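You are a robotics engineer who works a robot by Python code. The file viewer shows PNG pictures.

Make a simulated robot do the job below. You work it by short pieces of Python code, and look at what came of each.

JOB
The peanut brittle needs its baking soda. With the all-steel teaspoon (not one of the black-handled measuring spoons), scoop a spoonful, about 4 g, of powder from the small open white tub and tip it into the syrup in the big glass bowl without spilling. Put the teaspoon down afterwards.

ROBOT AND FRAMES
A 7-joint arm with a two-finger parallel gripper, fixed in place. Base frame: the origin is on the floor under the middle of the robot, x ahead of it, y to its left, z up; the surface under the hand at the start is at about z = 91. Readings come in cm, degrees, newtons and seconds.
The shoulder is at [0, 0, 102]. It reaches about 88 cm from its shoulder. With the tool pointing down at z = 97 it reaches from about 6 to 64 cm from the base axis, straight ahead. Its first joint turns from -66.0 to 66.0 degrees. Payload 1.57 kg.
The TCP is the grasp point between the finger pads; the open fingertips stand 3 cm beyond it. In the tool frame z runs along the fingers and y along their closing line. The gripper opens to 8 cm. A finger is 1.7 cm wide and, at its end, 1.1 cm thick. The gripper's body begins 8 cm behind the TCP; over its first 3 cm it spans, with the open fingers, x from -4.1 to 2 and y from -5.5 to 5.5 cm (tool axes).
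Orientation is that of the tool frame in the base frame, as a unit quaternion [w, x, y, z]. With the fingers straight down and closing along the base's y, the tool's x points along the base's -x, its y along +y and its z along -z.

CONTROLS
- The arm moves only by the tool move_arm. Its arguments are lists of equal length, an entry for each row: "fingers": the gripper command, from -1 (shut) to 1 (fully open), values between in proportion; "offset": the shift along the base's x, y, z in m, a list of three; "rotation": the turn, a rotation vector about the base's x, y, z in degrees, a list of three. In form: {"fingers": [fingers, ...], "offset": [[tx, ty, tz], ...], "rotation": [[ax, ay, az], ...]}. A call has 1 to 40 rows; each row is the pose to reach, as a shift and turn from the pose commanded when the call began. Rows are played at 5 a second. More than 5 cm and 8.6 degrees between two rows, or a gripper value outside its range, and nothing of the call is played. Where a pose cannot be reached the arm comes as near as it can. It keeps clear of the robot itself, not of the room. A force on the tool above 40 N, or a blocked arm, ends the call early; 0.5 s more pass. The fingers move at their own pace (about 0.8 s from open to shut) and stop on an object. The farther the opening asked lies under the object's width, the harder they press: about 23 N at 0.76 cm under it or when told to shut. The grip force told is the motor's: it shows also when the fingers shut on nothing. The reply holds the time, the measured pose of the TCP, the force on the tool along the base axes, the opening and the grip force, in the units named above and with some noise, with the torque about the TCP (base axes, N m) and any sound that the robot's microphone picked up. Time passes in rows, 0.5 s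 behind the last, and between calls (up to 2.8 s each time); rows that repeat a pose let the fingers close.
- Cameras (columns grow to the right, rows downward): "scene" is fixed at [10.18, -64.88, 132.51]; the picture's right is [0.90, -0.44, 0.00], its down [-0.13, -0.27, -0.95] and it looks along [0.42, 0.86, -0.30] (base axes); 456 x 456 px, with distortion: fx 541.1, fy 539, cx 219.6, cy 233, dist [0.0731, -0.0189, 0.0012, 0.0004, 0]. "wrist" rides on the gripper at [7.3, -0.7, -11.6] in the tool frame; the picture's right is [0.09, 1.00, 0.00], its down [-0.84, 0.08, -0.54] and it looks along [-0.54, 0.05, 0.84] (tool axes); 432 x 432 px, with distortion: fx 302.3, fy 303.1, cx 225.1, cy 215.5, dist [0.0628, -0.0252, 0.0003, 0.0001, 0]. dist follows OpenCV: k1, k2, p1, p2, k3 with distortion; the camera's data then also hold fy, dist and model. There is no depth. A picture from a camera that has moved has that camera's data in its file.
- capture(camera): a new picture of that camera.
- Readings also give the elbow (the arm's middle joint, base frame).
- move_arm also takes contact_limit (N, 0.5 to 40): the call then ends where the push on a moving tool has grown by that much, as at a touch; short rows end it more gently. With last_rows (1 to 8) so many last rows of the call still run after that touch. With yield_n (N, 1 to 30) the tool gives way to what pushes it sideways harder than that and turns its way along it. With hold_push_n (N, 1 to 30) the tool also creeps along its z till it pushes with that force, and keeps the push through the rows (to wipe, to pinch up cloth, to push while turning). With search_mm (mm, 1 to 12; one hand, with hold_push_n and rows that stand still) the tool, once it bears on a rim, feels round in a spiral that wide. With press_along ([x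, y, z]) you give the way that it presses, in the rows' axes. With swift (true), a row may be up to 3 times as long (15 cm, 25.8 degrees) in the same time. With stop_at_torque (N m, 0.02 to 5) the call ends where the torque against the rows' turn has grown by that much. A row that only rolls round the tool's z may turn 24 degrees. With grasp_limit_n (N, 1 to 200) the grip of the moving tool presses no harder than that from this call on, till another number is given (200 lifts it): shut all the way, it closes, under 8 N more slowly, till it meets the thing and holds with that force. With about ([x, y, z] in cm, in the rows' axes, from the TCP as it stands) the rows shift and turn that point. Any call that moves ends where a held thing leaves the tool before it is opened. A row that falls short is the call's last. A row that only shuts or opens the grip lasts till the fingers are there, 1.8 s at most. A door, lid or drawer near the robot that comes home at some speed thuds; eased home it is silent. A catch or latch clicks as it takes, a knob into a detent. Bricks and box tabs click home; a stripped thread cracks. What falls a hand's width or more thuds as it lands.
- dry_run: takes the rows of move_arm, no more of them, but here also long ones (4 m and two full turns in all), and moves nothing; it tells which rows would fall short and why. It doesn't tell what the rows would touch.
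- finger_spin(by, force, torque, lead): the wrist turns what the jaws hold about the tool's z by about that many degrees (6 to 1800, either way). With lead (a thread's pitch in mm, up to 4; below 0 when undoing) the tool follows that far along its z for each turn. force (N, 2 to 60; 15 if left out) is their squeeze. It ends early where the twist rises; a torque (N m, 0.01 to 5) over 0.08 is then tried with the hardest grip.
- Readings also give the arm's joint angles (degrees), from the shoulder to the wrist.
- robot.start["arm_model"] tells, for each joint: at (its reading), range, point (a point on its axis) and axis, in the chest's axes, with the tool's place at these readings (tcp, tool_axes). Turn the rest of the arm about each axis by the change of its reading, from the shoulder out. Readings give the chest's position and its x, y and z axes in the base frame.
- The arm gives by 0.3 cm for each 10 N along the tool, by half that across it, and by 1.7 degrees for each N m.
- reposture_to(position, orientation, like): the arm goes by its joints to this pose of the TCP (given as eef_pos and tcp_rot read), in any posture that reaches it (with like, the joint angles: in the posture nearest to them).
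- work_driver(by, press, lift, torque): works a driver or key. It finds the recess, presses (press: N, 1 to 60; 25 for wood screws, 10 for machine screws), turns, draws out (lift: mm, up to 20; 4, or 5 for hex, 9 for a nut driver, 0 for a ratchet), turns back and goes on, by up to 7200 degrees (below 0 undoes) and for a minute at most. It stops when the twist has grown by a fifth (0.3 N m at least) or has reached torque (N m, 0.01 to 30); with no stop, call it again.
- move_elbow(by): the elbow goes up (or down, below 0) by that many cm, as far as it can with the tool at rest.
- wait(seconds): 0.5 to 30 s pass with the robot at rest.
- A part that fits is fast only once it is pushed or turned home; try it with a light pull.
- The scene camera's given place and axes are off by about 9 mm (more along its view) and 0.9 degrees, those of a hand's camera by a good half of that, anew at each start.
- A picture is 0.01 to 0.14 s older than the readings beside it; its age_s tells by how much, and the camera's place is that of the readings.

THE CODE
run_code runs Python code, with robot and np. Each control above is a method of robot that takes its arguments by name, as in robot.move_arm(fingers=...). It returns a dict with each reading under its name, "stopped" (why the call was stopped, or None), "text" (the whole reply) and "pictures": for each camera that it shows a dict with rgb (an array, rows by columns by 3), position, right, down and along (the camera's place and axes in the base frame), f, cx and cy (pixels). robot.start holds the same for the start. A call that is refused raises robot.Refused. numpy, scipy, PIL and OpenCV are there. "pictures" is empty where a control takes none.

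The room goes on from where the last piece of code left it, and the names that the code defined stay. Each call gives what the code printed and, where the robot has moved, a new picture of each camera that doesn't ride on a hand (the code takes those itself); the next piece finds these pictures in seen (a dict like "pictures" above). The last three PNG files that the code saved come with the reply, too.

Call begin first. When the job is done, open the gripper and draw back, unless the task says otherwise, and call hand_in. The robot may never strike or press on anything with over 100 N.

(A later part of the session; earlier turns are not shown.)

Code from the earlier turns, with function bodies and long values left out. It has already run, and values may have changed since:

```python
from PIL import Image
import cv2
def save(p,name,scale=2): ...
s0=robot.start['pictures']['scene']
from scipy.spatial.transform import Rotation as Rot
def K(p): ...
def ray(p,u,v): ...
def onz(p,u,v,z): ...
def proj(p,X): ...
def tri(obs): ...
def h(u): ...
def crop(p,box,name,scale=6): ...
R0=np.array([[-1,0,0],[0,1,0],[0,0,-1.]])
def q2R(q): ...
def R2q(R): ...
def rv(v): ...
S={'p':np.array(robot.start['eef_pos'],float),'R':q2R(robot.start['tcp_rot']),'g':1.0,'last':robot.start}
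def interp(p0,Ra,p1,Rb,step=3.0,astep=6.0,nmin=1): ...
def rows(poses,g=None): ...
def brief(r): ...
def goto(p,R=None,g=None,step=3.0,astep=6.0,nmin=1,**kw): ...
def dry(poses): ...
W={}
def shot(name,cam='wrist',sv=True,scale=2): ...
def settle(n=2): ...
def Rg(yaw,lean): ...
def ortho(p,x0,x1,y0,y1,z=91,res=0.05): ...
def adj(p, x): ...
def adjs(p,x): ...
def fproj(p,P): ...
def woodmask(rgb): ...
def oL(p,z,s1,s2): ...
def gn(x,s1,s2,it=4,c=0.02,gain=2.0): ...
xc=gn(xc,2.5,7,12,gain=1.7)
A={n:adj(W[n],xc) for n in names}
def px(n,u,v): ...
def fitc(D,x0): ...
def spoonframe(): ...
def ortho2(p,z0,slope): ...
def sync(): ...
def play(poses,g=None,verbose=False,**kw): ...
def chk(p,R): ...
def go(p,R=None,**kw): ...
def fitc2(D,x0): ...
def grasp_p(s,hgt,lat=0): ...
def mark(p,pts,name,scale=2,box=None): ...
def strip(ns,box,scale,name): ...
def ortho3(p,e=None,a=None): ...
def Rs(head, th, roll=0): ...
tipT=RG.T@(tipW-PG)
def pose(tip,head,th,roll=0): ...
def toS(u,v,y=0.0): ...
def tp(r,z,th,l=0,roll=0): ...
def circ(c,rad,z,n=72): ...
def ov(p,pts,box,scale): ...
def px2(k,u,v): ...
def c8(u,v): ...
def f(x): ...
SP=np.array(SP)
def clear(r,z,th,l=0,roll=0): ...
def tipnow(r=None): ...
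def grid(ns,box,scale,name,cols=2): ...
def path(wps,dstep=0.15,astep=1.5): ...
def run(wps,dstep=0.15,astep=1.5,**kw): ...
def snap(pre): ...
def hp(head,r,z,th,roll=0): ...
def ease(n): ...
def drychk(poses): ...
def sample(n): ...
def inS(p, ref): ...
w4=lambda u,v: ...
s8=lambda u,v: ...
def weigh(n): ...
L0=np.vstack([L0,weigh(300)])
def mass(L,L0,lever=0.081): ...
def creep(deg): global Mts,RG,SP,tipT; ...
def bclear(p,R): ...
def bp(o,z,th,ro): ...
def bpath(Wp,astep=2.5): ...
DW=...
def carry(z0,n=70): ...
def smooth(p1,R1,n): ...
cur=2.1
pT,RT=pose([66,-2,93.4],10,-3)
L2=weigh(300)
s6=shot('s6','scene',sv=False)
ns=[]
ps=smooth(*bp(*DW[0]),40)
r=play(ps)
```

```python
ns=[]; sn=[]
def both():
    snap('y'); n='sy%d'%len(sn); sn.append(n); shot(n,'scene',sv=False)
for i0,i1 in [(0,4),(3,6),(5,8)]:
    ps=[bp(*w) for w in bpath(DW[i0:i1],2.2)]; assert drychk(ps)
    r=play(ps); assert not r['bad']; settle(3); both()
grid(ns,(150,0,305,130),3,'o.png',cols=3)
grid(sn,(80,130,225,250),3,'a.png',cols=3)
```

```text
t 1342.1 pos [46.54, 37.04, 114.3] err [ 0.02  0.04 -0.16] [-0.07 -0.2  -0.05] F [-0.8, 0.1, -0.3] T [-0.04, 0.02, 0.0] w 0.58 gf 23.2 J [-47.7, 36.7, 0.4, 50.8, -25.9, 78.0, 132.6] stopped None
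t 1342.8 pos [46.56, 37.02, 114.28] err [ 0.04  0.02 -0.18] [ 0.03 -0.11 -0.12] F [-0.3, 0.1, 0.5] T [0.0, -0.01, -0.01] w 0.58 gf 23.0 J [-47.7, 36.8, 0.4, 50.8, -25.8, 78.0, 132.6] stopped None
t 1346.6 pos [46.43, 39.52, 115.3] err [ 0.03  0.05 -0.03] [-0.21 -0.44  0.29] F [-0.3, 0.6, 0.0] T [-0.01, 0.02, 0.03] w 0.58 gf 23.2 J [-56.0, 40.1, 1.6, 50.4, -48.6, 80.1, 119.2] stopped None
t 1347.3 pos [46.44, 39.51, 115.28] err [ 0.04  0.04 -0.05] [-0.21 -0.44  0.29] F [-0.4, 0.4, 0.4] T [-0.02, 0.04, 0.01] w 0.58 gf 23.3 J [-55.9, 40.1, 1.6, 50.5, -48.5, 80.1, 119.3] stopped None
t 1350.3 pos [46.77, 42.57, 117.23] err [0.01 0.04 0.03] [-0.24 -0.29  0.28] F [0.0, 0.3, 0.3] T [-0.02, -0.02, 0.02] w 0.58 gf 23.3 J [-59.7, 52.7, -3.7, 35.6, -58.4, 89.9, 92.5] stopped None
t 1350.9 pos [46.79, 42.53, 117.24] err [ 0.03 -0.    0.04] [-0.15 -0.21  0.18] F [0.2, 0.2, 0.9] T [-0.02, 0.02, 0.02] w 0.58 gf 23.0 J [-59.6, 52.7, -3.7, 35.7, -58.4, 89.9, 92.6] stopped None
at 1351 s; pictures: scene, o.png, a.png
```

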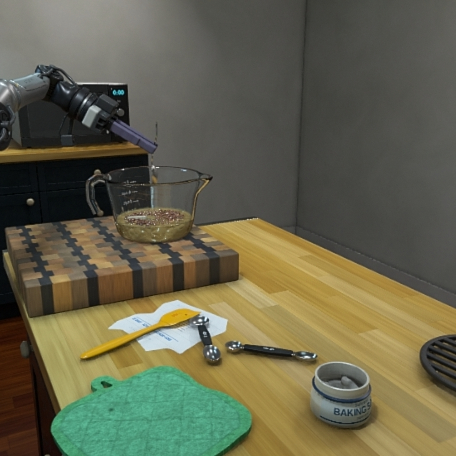

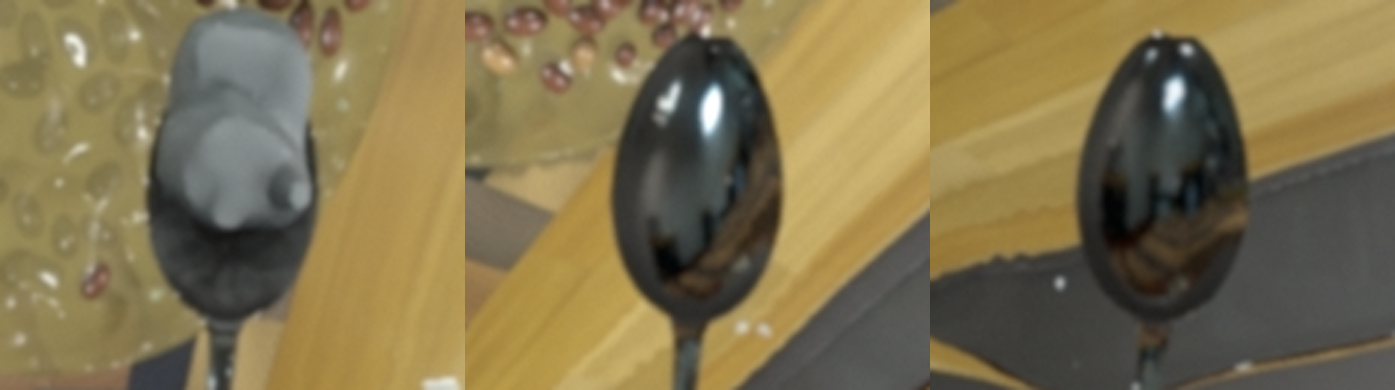

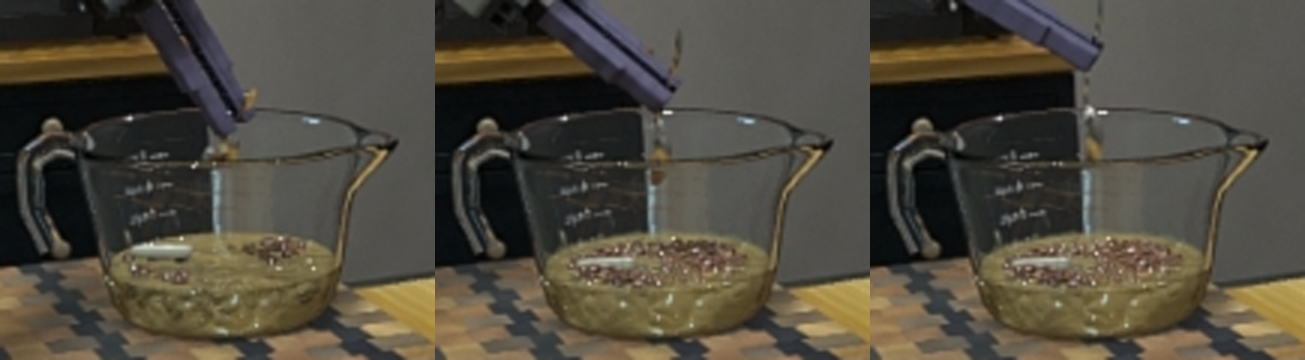

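```python
ps=[bp(*w) for w in bpath(DW[::-1],4.5)]; assert drychk(ps); r=play(ps); assert not r['bad']; settle(2)
A['z0']=adj(shot('z0'),xc)
s7=shot('s7','scene',sv=False); crop(s7,(0,150,260,330),'a.png',4)
```

```text
t 1356.9 pos [47.07, 34.18, 115.91] err [-0.04  0.01 -0.09] [-0.12 -0.41  0.26] F [0.0, -0.2, -0.4] T [0.02, 0.01, -0.02] w 0.58 gf 23.3 J [-26.8, 27.6, 4.9, 58.9, 26.6, 69.2, 122.2] stopped None
t 1357.3 pos [47.07, 34.2, 115.92] err [-0.04  0.03 -0.08] [-0.2  -0.48  0.23] F [0.7, 0.5, 1.1] T [-0.02, 0.0, 0.0] w 0.58 gf 22.9 J [-26.9, 27.6, 4.9, 58.8, 26.4, 69.2, 122.3] stopped None
at 1357 s; pictures: scene, z0.png, a.png
```

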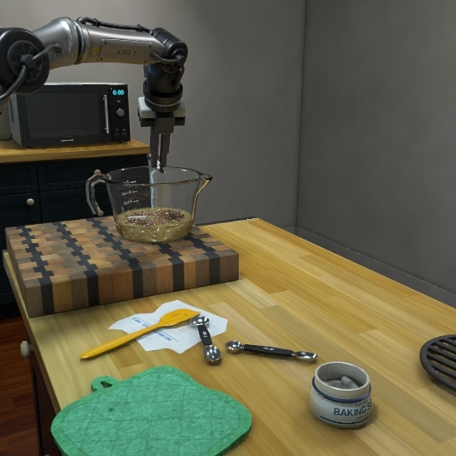

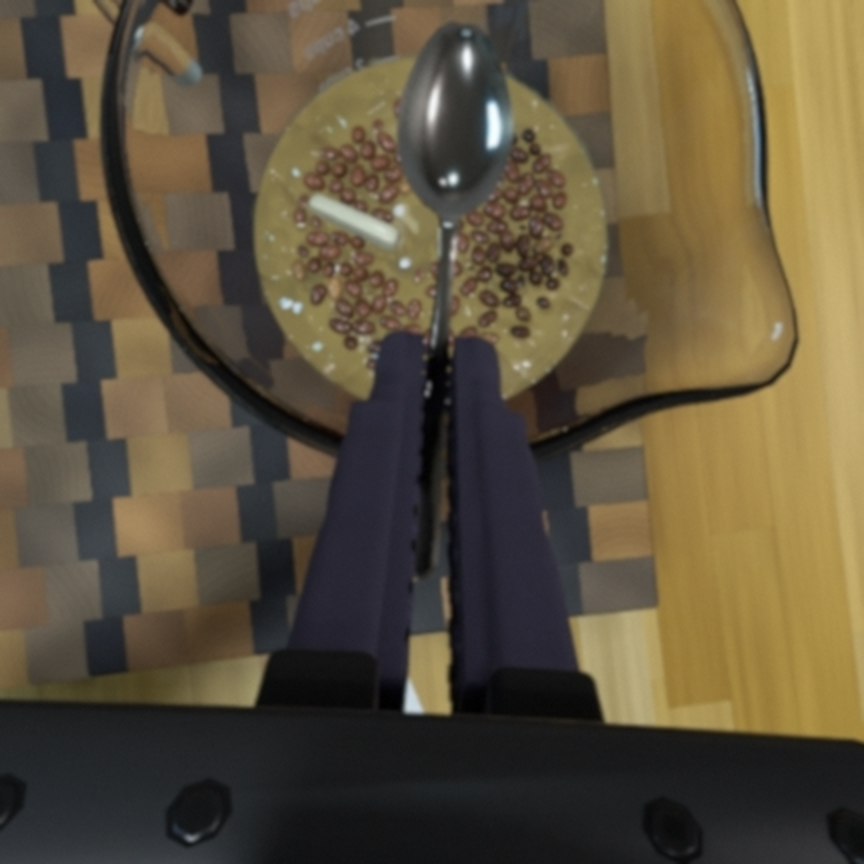

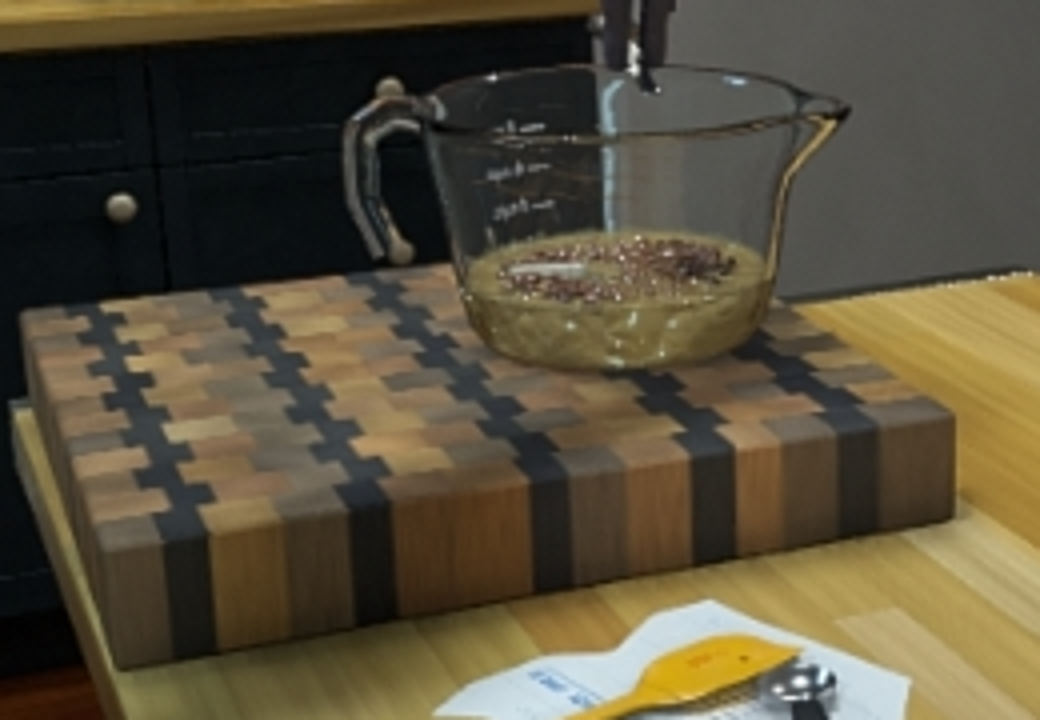

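```python
creep(2.9)
ps=smooth(*pose([56,14,114.5],75,0),16); print(min(bclear(*x) for x in ps)); assert drychk(ps); r=play(ps); assert not r['bad']
ps=smooth(*pose([64,14,99],79.3,0),16); assert drychk(ps); r=play(ps); assert not r['bad']
print('lowest bowl/handle/finger',SP[:330,2].min(),SP[330:510,2].min(),SP[510:,2].min())
ps=smooth(*pose([68.1,17.0,93.0],79.3,0),14); assert drychk(ps); r=play(ps); assert not r['bad']
settle(2)
r=goto(*pose([68.1,17.0,91.8],79.3,0),step=0.06,contact_limit=2.0)
print('tip',np.array(r['eef_pos'])+q2R(r['tcp_rot'])@tipT)
A['p0']=adj(shot('p0'),xc)
```

```text
1.863785863651636
t 1360.8 pos [53.37, 4.76, 116.44] err [-0.07  0.01 -0.06] [-0.16 -0.01  0.18] F [0.1, 0.1, 0.8] T [-0.03, -0.02, 0.01] w 0.58 gf 22.8 J [6.5, 29.7, 3.5, 54.9, 29.2, 86.8, 98.9] stopped None
t 1364.3 pos [62.23, 4.61, 100.93] err [ 0.09  0.03 -0.07] [-0.41 -0.19  0.14] F [-0.6, -0.5, -1.0] T [-0.04, 0.0, 0.01] w 0.58 gf 22.7 J [5.8, 49.6, 5.9, 43.7, 30.0, 78.5, 90.2] stopped None
lowest bowl/handle/finger -0.9106935541208445 -1.119768875192604 -1.0368459111821293
t 1367.4 pos [66.23, 7.67, 94.97] err [-0.01  0.09 -0.03] [-0.41 -0.19  0.14] F [-0.7, 0.0, -0.6] T [-0.01, 0.02, -0.01] w 0.58 gf 22.5 J [2.7, 64.4, 1.8, 30.8, 29.7, 78.9, 94.1] stopped None
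t 1367.9 pos [66.22, 7.66, 94.98] err [-0.02  0.08 -0.02] [-0.41 -0.19  0.14] F [0.4, 0.4, 0.5] T [-0.01, -0.02, -0.04] w 0.58 gf 22.7 J [2.7, 64.3, 1.8, 30.9, 29.7, 78.9, 94.1] stopped None
!! 0.28574208971746373 0.475480878720539 time: 1372.2
eef_pos: [66.2, 7.46, 94.05]
tcp_rot: [-0.157, 0.749, 0.612, 0.2]
ft_force: [-0.6, 0.8, 1.2]
ft_torque: [-0.01, 0.02, 0.0]
grip_width: 0.58
grasp_force: 23.2
joint angles: [2.7, 64.2, 2.6, 31.7, 29.8, 77.8, 93.4]
elbow: [34.85, -1.63, 114.48]
joints allow a turn about the tool's z of: [70.0, -270.0]
chest position: [0.05, -0.09, 102.03]
chest axes: [[1.0, 0.0, 0.0], [0.0, 1.0, 0.0], [0.0, 0.0, 1.0]]
stopped in row 19: the force on the tool changed by as much as was asked; the commanded pose now lies on the row's line, as far along as the tool got
tip [68.05 16.86 91.99]
at 1372 s; pictures: scene, p0.png
```

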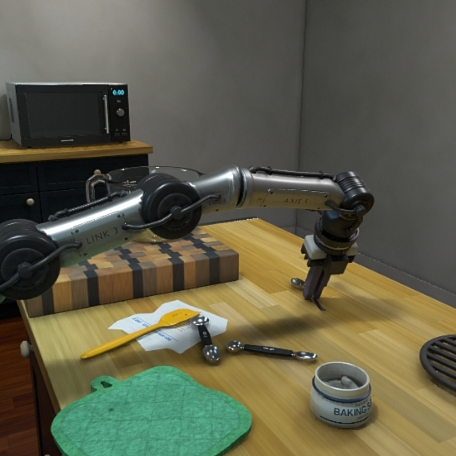

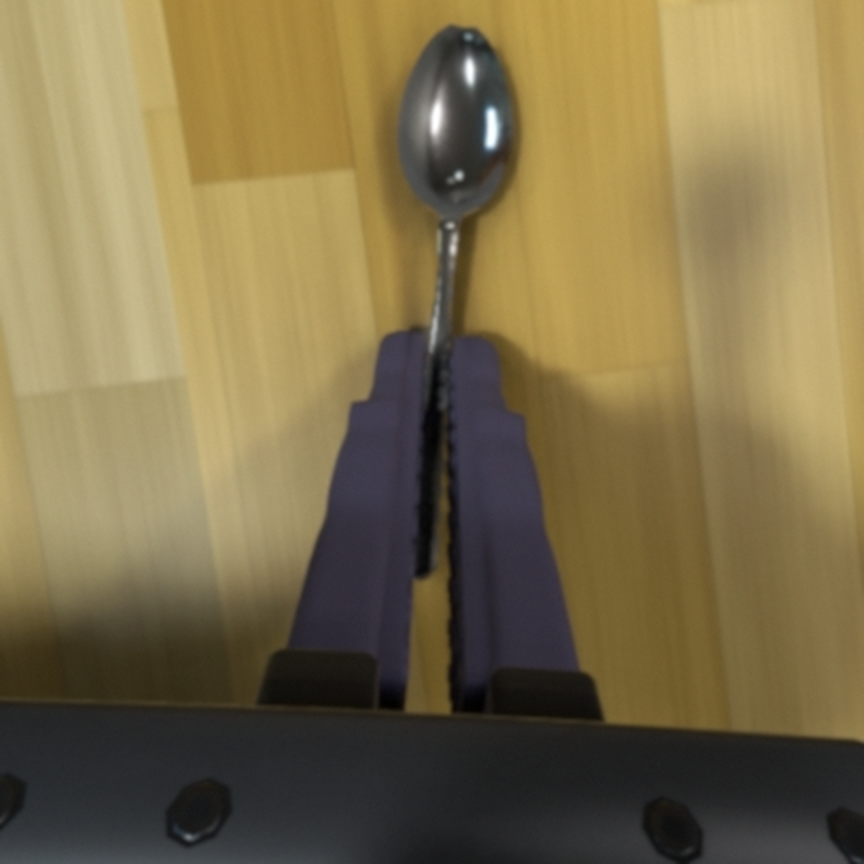

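```python
r=play([(S['p']+[0,0,0.05],S['R'])]*4,g=-0.4)
r=go(S['p']+[-0.3,-0.3,2.5],step=0.6); 
r=go([59,4,104],step=2,g=1.0)
r=go([46,-8,116],Rg(-30,0),step=3,astep=6); settle(2); shot('fin1')
r=go([38.6,-2.8,123.4],R0,step=3,astep=6); settle(2); shot('fin2')
s8_=shot('s8','scene',sv=False)
Image.fromarray(np.hstack([cv2.resize(x['rgb'][140:],None,fx=1.7,fy=1.7,interpolation=cv2.INTER_CUBIC) for x in(s0,s8_)])).save('a.png')
```

```text
t 1373.4 pos [66.16, 7.58, 94.27] err [-0.04  0.12  0.17] [0. 0. 0.] F [-0.8, 0.4, -0.3] T [0.0, 0.02, 0.0] w 2.39 gf 0.1 J [2.7, 64.2, 2.5, 31.6, 29.8, 77.9, 93.5] stopped None
t 1374.8 pos [65.98, 7.21, 96.57] err [ 0.08  0.05 -0.03] [-0.01 -0.12 -0.2 ] F [-0.9, -0.2, 0.2] T [-0.03, 0.01, 0.01] w 2.39 gf 0.0 J [3.0, 63.5, 1.0, 30.7, 29.5, 80.7, 94.7] stopped None
t 1376.5 pos [58.96, 4.17, 104.19] err [-0.04  0.17  0.19] [ 0.01 -0.14 -0.13] F [-0.6, -0.3, -0.4] T [-0.03, 0.01, -0.03] w 8.02 gf 0.0 J [6.6, 40.6, 8.2, 52.2, 30.3, 77.2, 88.7] stopped None
t 1379.6 pos [46.01, -7.79, 115.97] err [ 0.01  0.21 -0.03] [ 0.    0.   -0.02] F [-0.4, 1.1, 0.2] T [0.0, 0.0, 0.0] w 8.02 gf 0.1 J [9.7, 21.1, 6.1, 61.1, 0.0, 91.7, 20.3] stopped None
t 1380.0 pos [46.02, -7.76, 115.95] err [ 0.02  0.24 -0.05] [ 0.    0.   -0.13] F [0.1, 0.2, -0.4] T [0.03, 0.03, 0.02] w 8.02 gf 0.0 J [9.7, 21.2, 6.1, 61.1, 0.0, 91.7, 20.4] stopped None
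t 1381.5 pos [38.68, -2.72, 123.51] err [0.08 0.08 0.11] [-0.11  0.    0.23] F [0.8, 0.1, -0.6] T [-0.01, -0.02, 0.0] w 8.02 gf 0.0 J [4.1, 11.0, 3.3, 65.0, -0.1, 100.7, -4.3] stopped None
t 1382.0 pos [38.75, -2.82, 123.57] err [ 0.15 -0.02  0.17] [-0.11  0.11  0.11] F [0.5, 0.7, -0.4] T [-0.01, 0.03, 0.0] w 8.02 gf 0.1 J [4.1, 10.9, 3.3, 65.2, -0.1, 100.7, -4.2] stopped None
at 1382 s; pictures: scene, fin1.png, fin2.png, a.png
```

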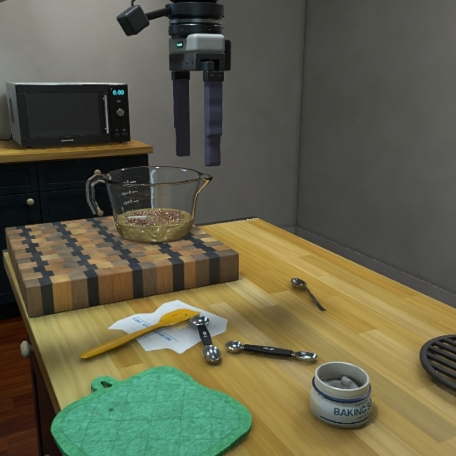

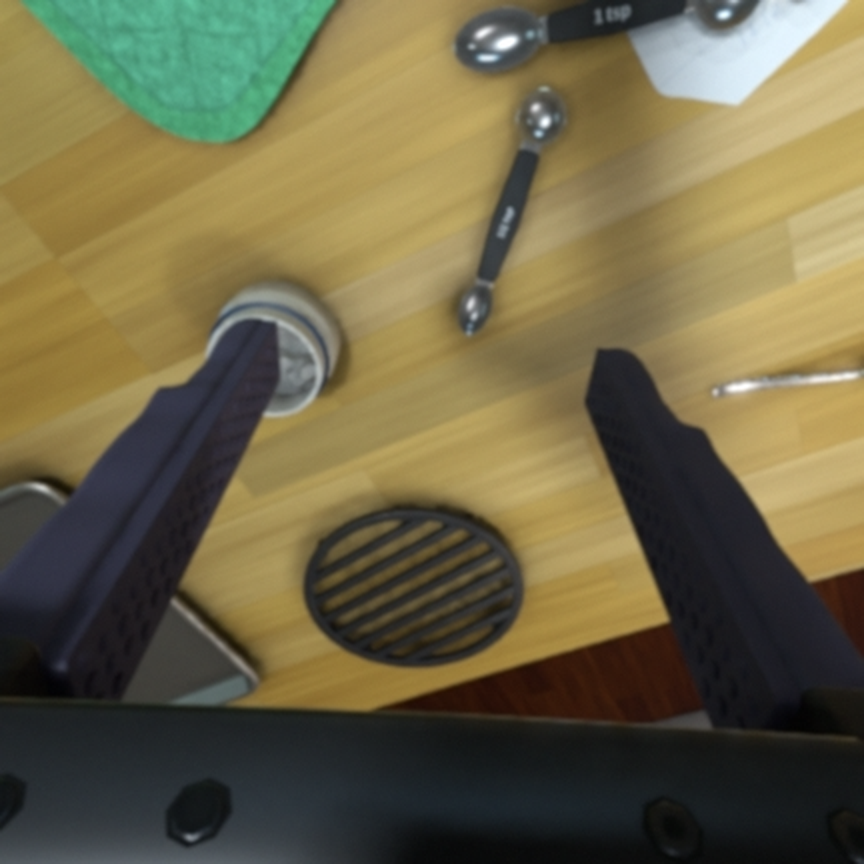

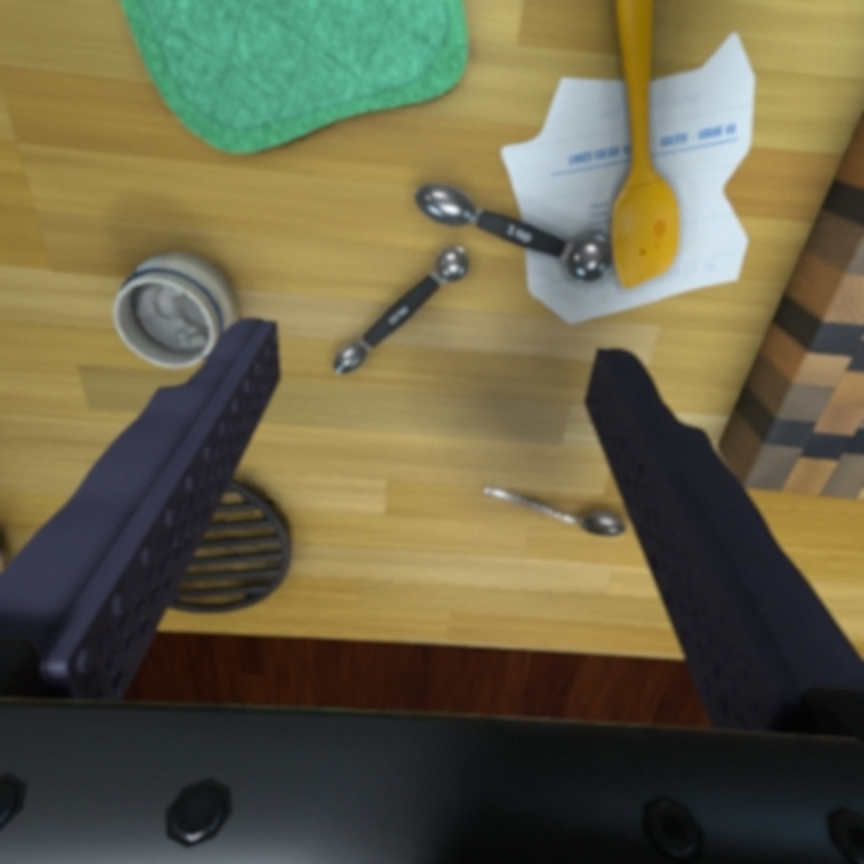

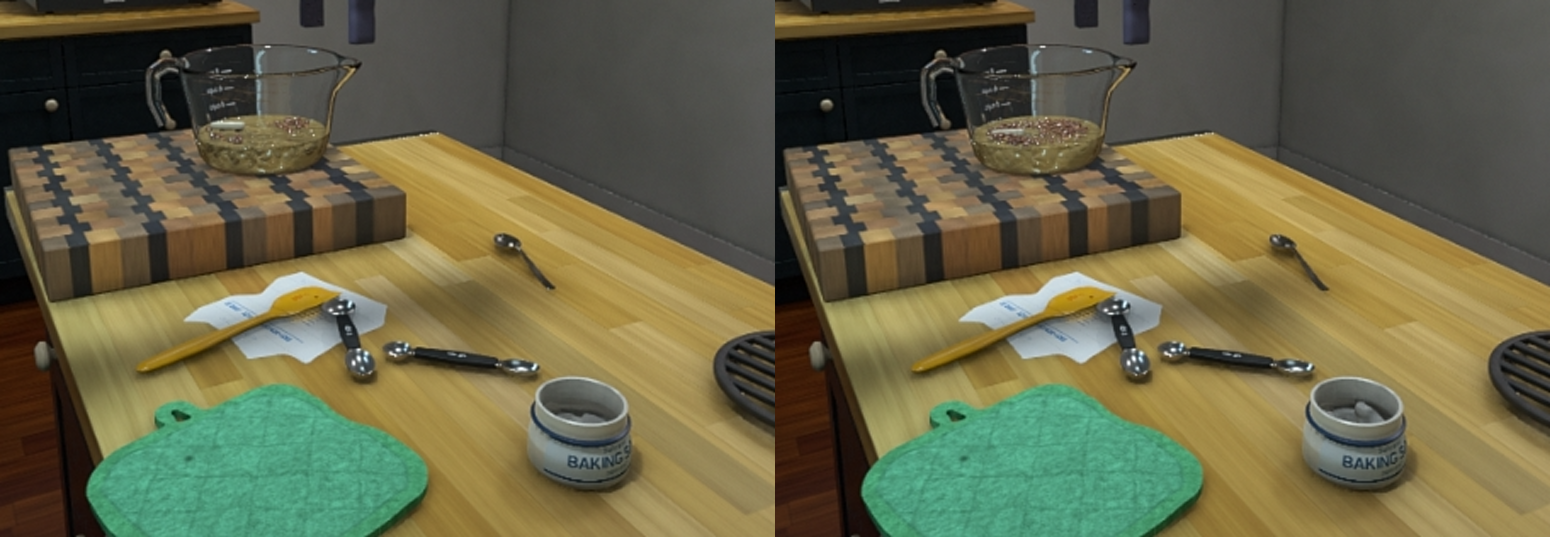

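Request:
hand_in()

```text
Handed in.
```

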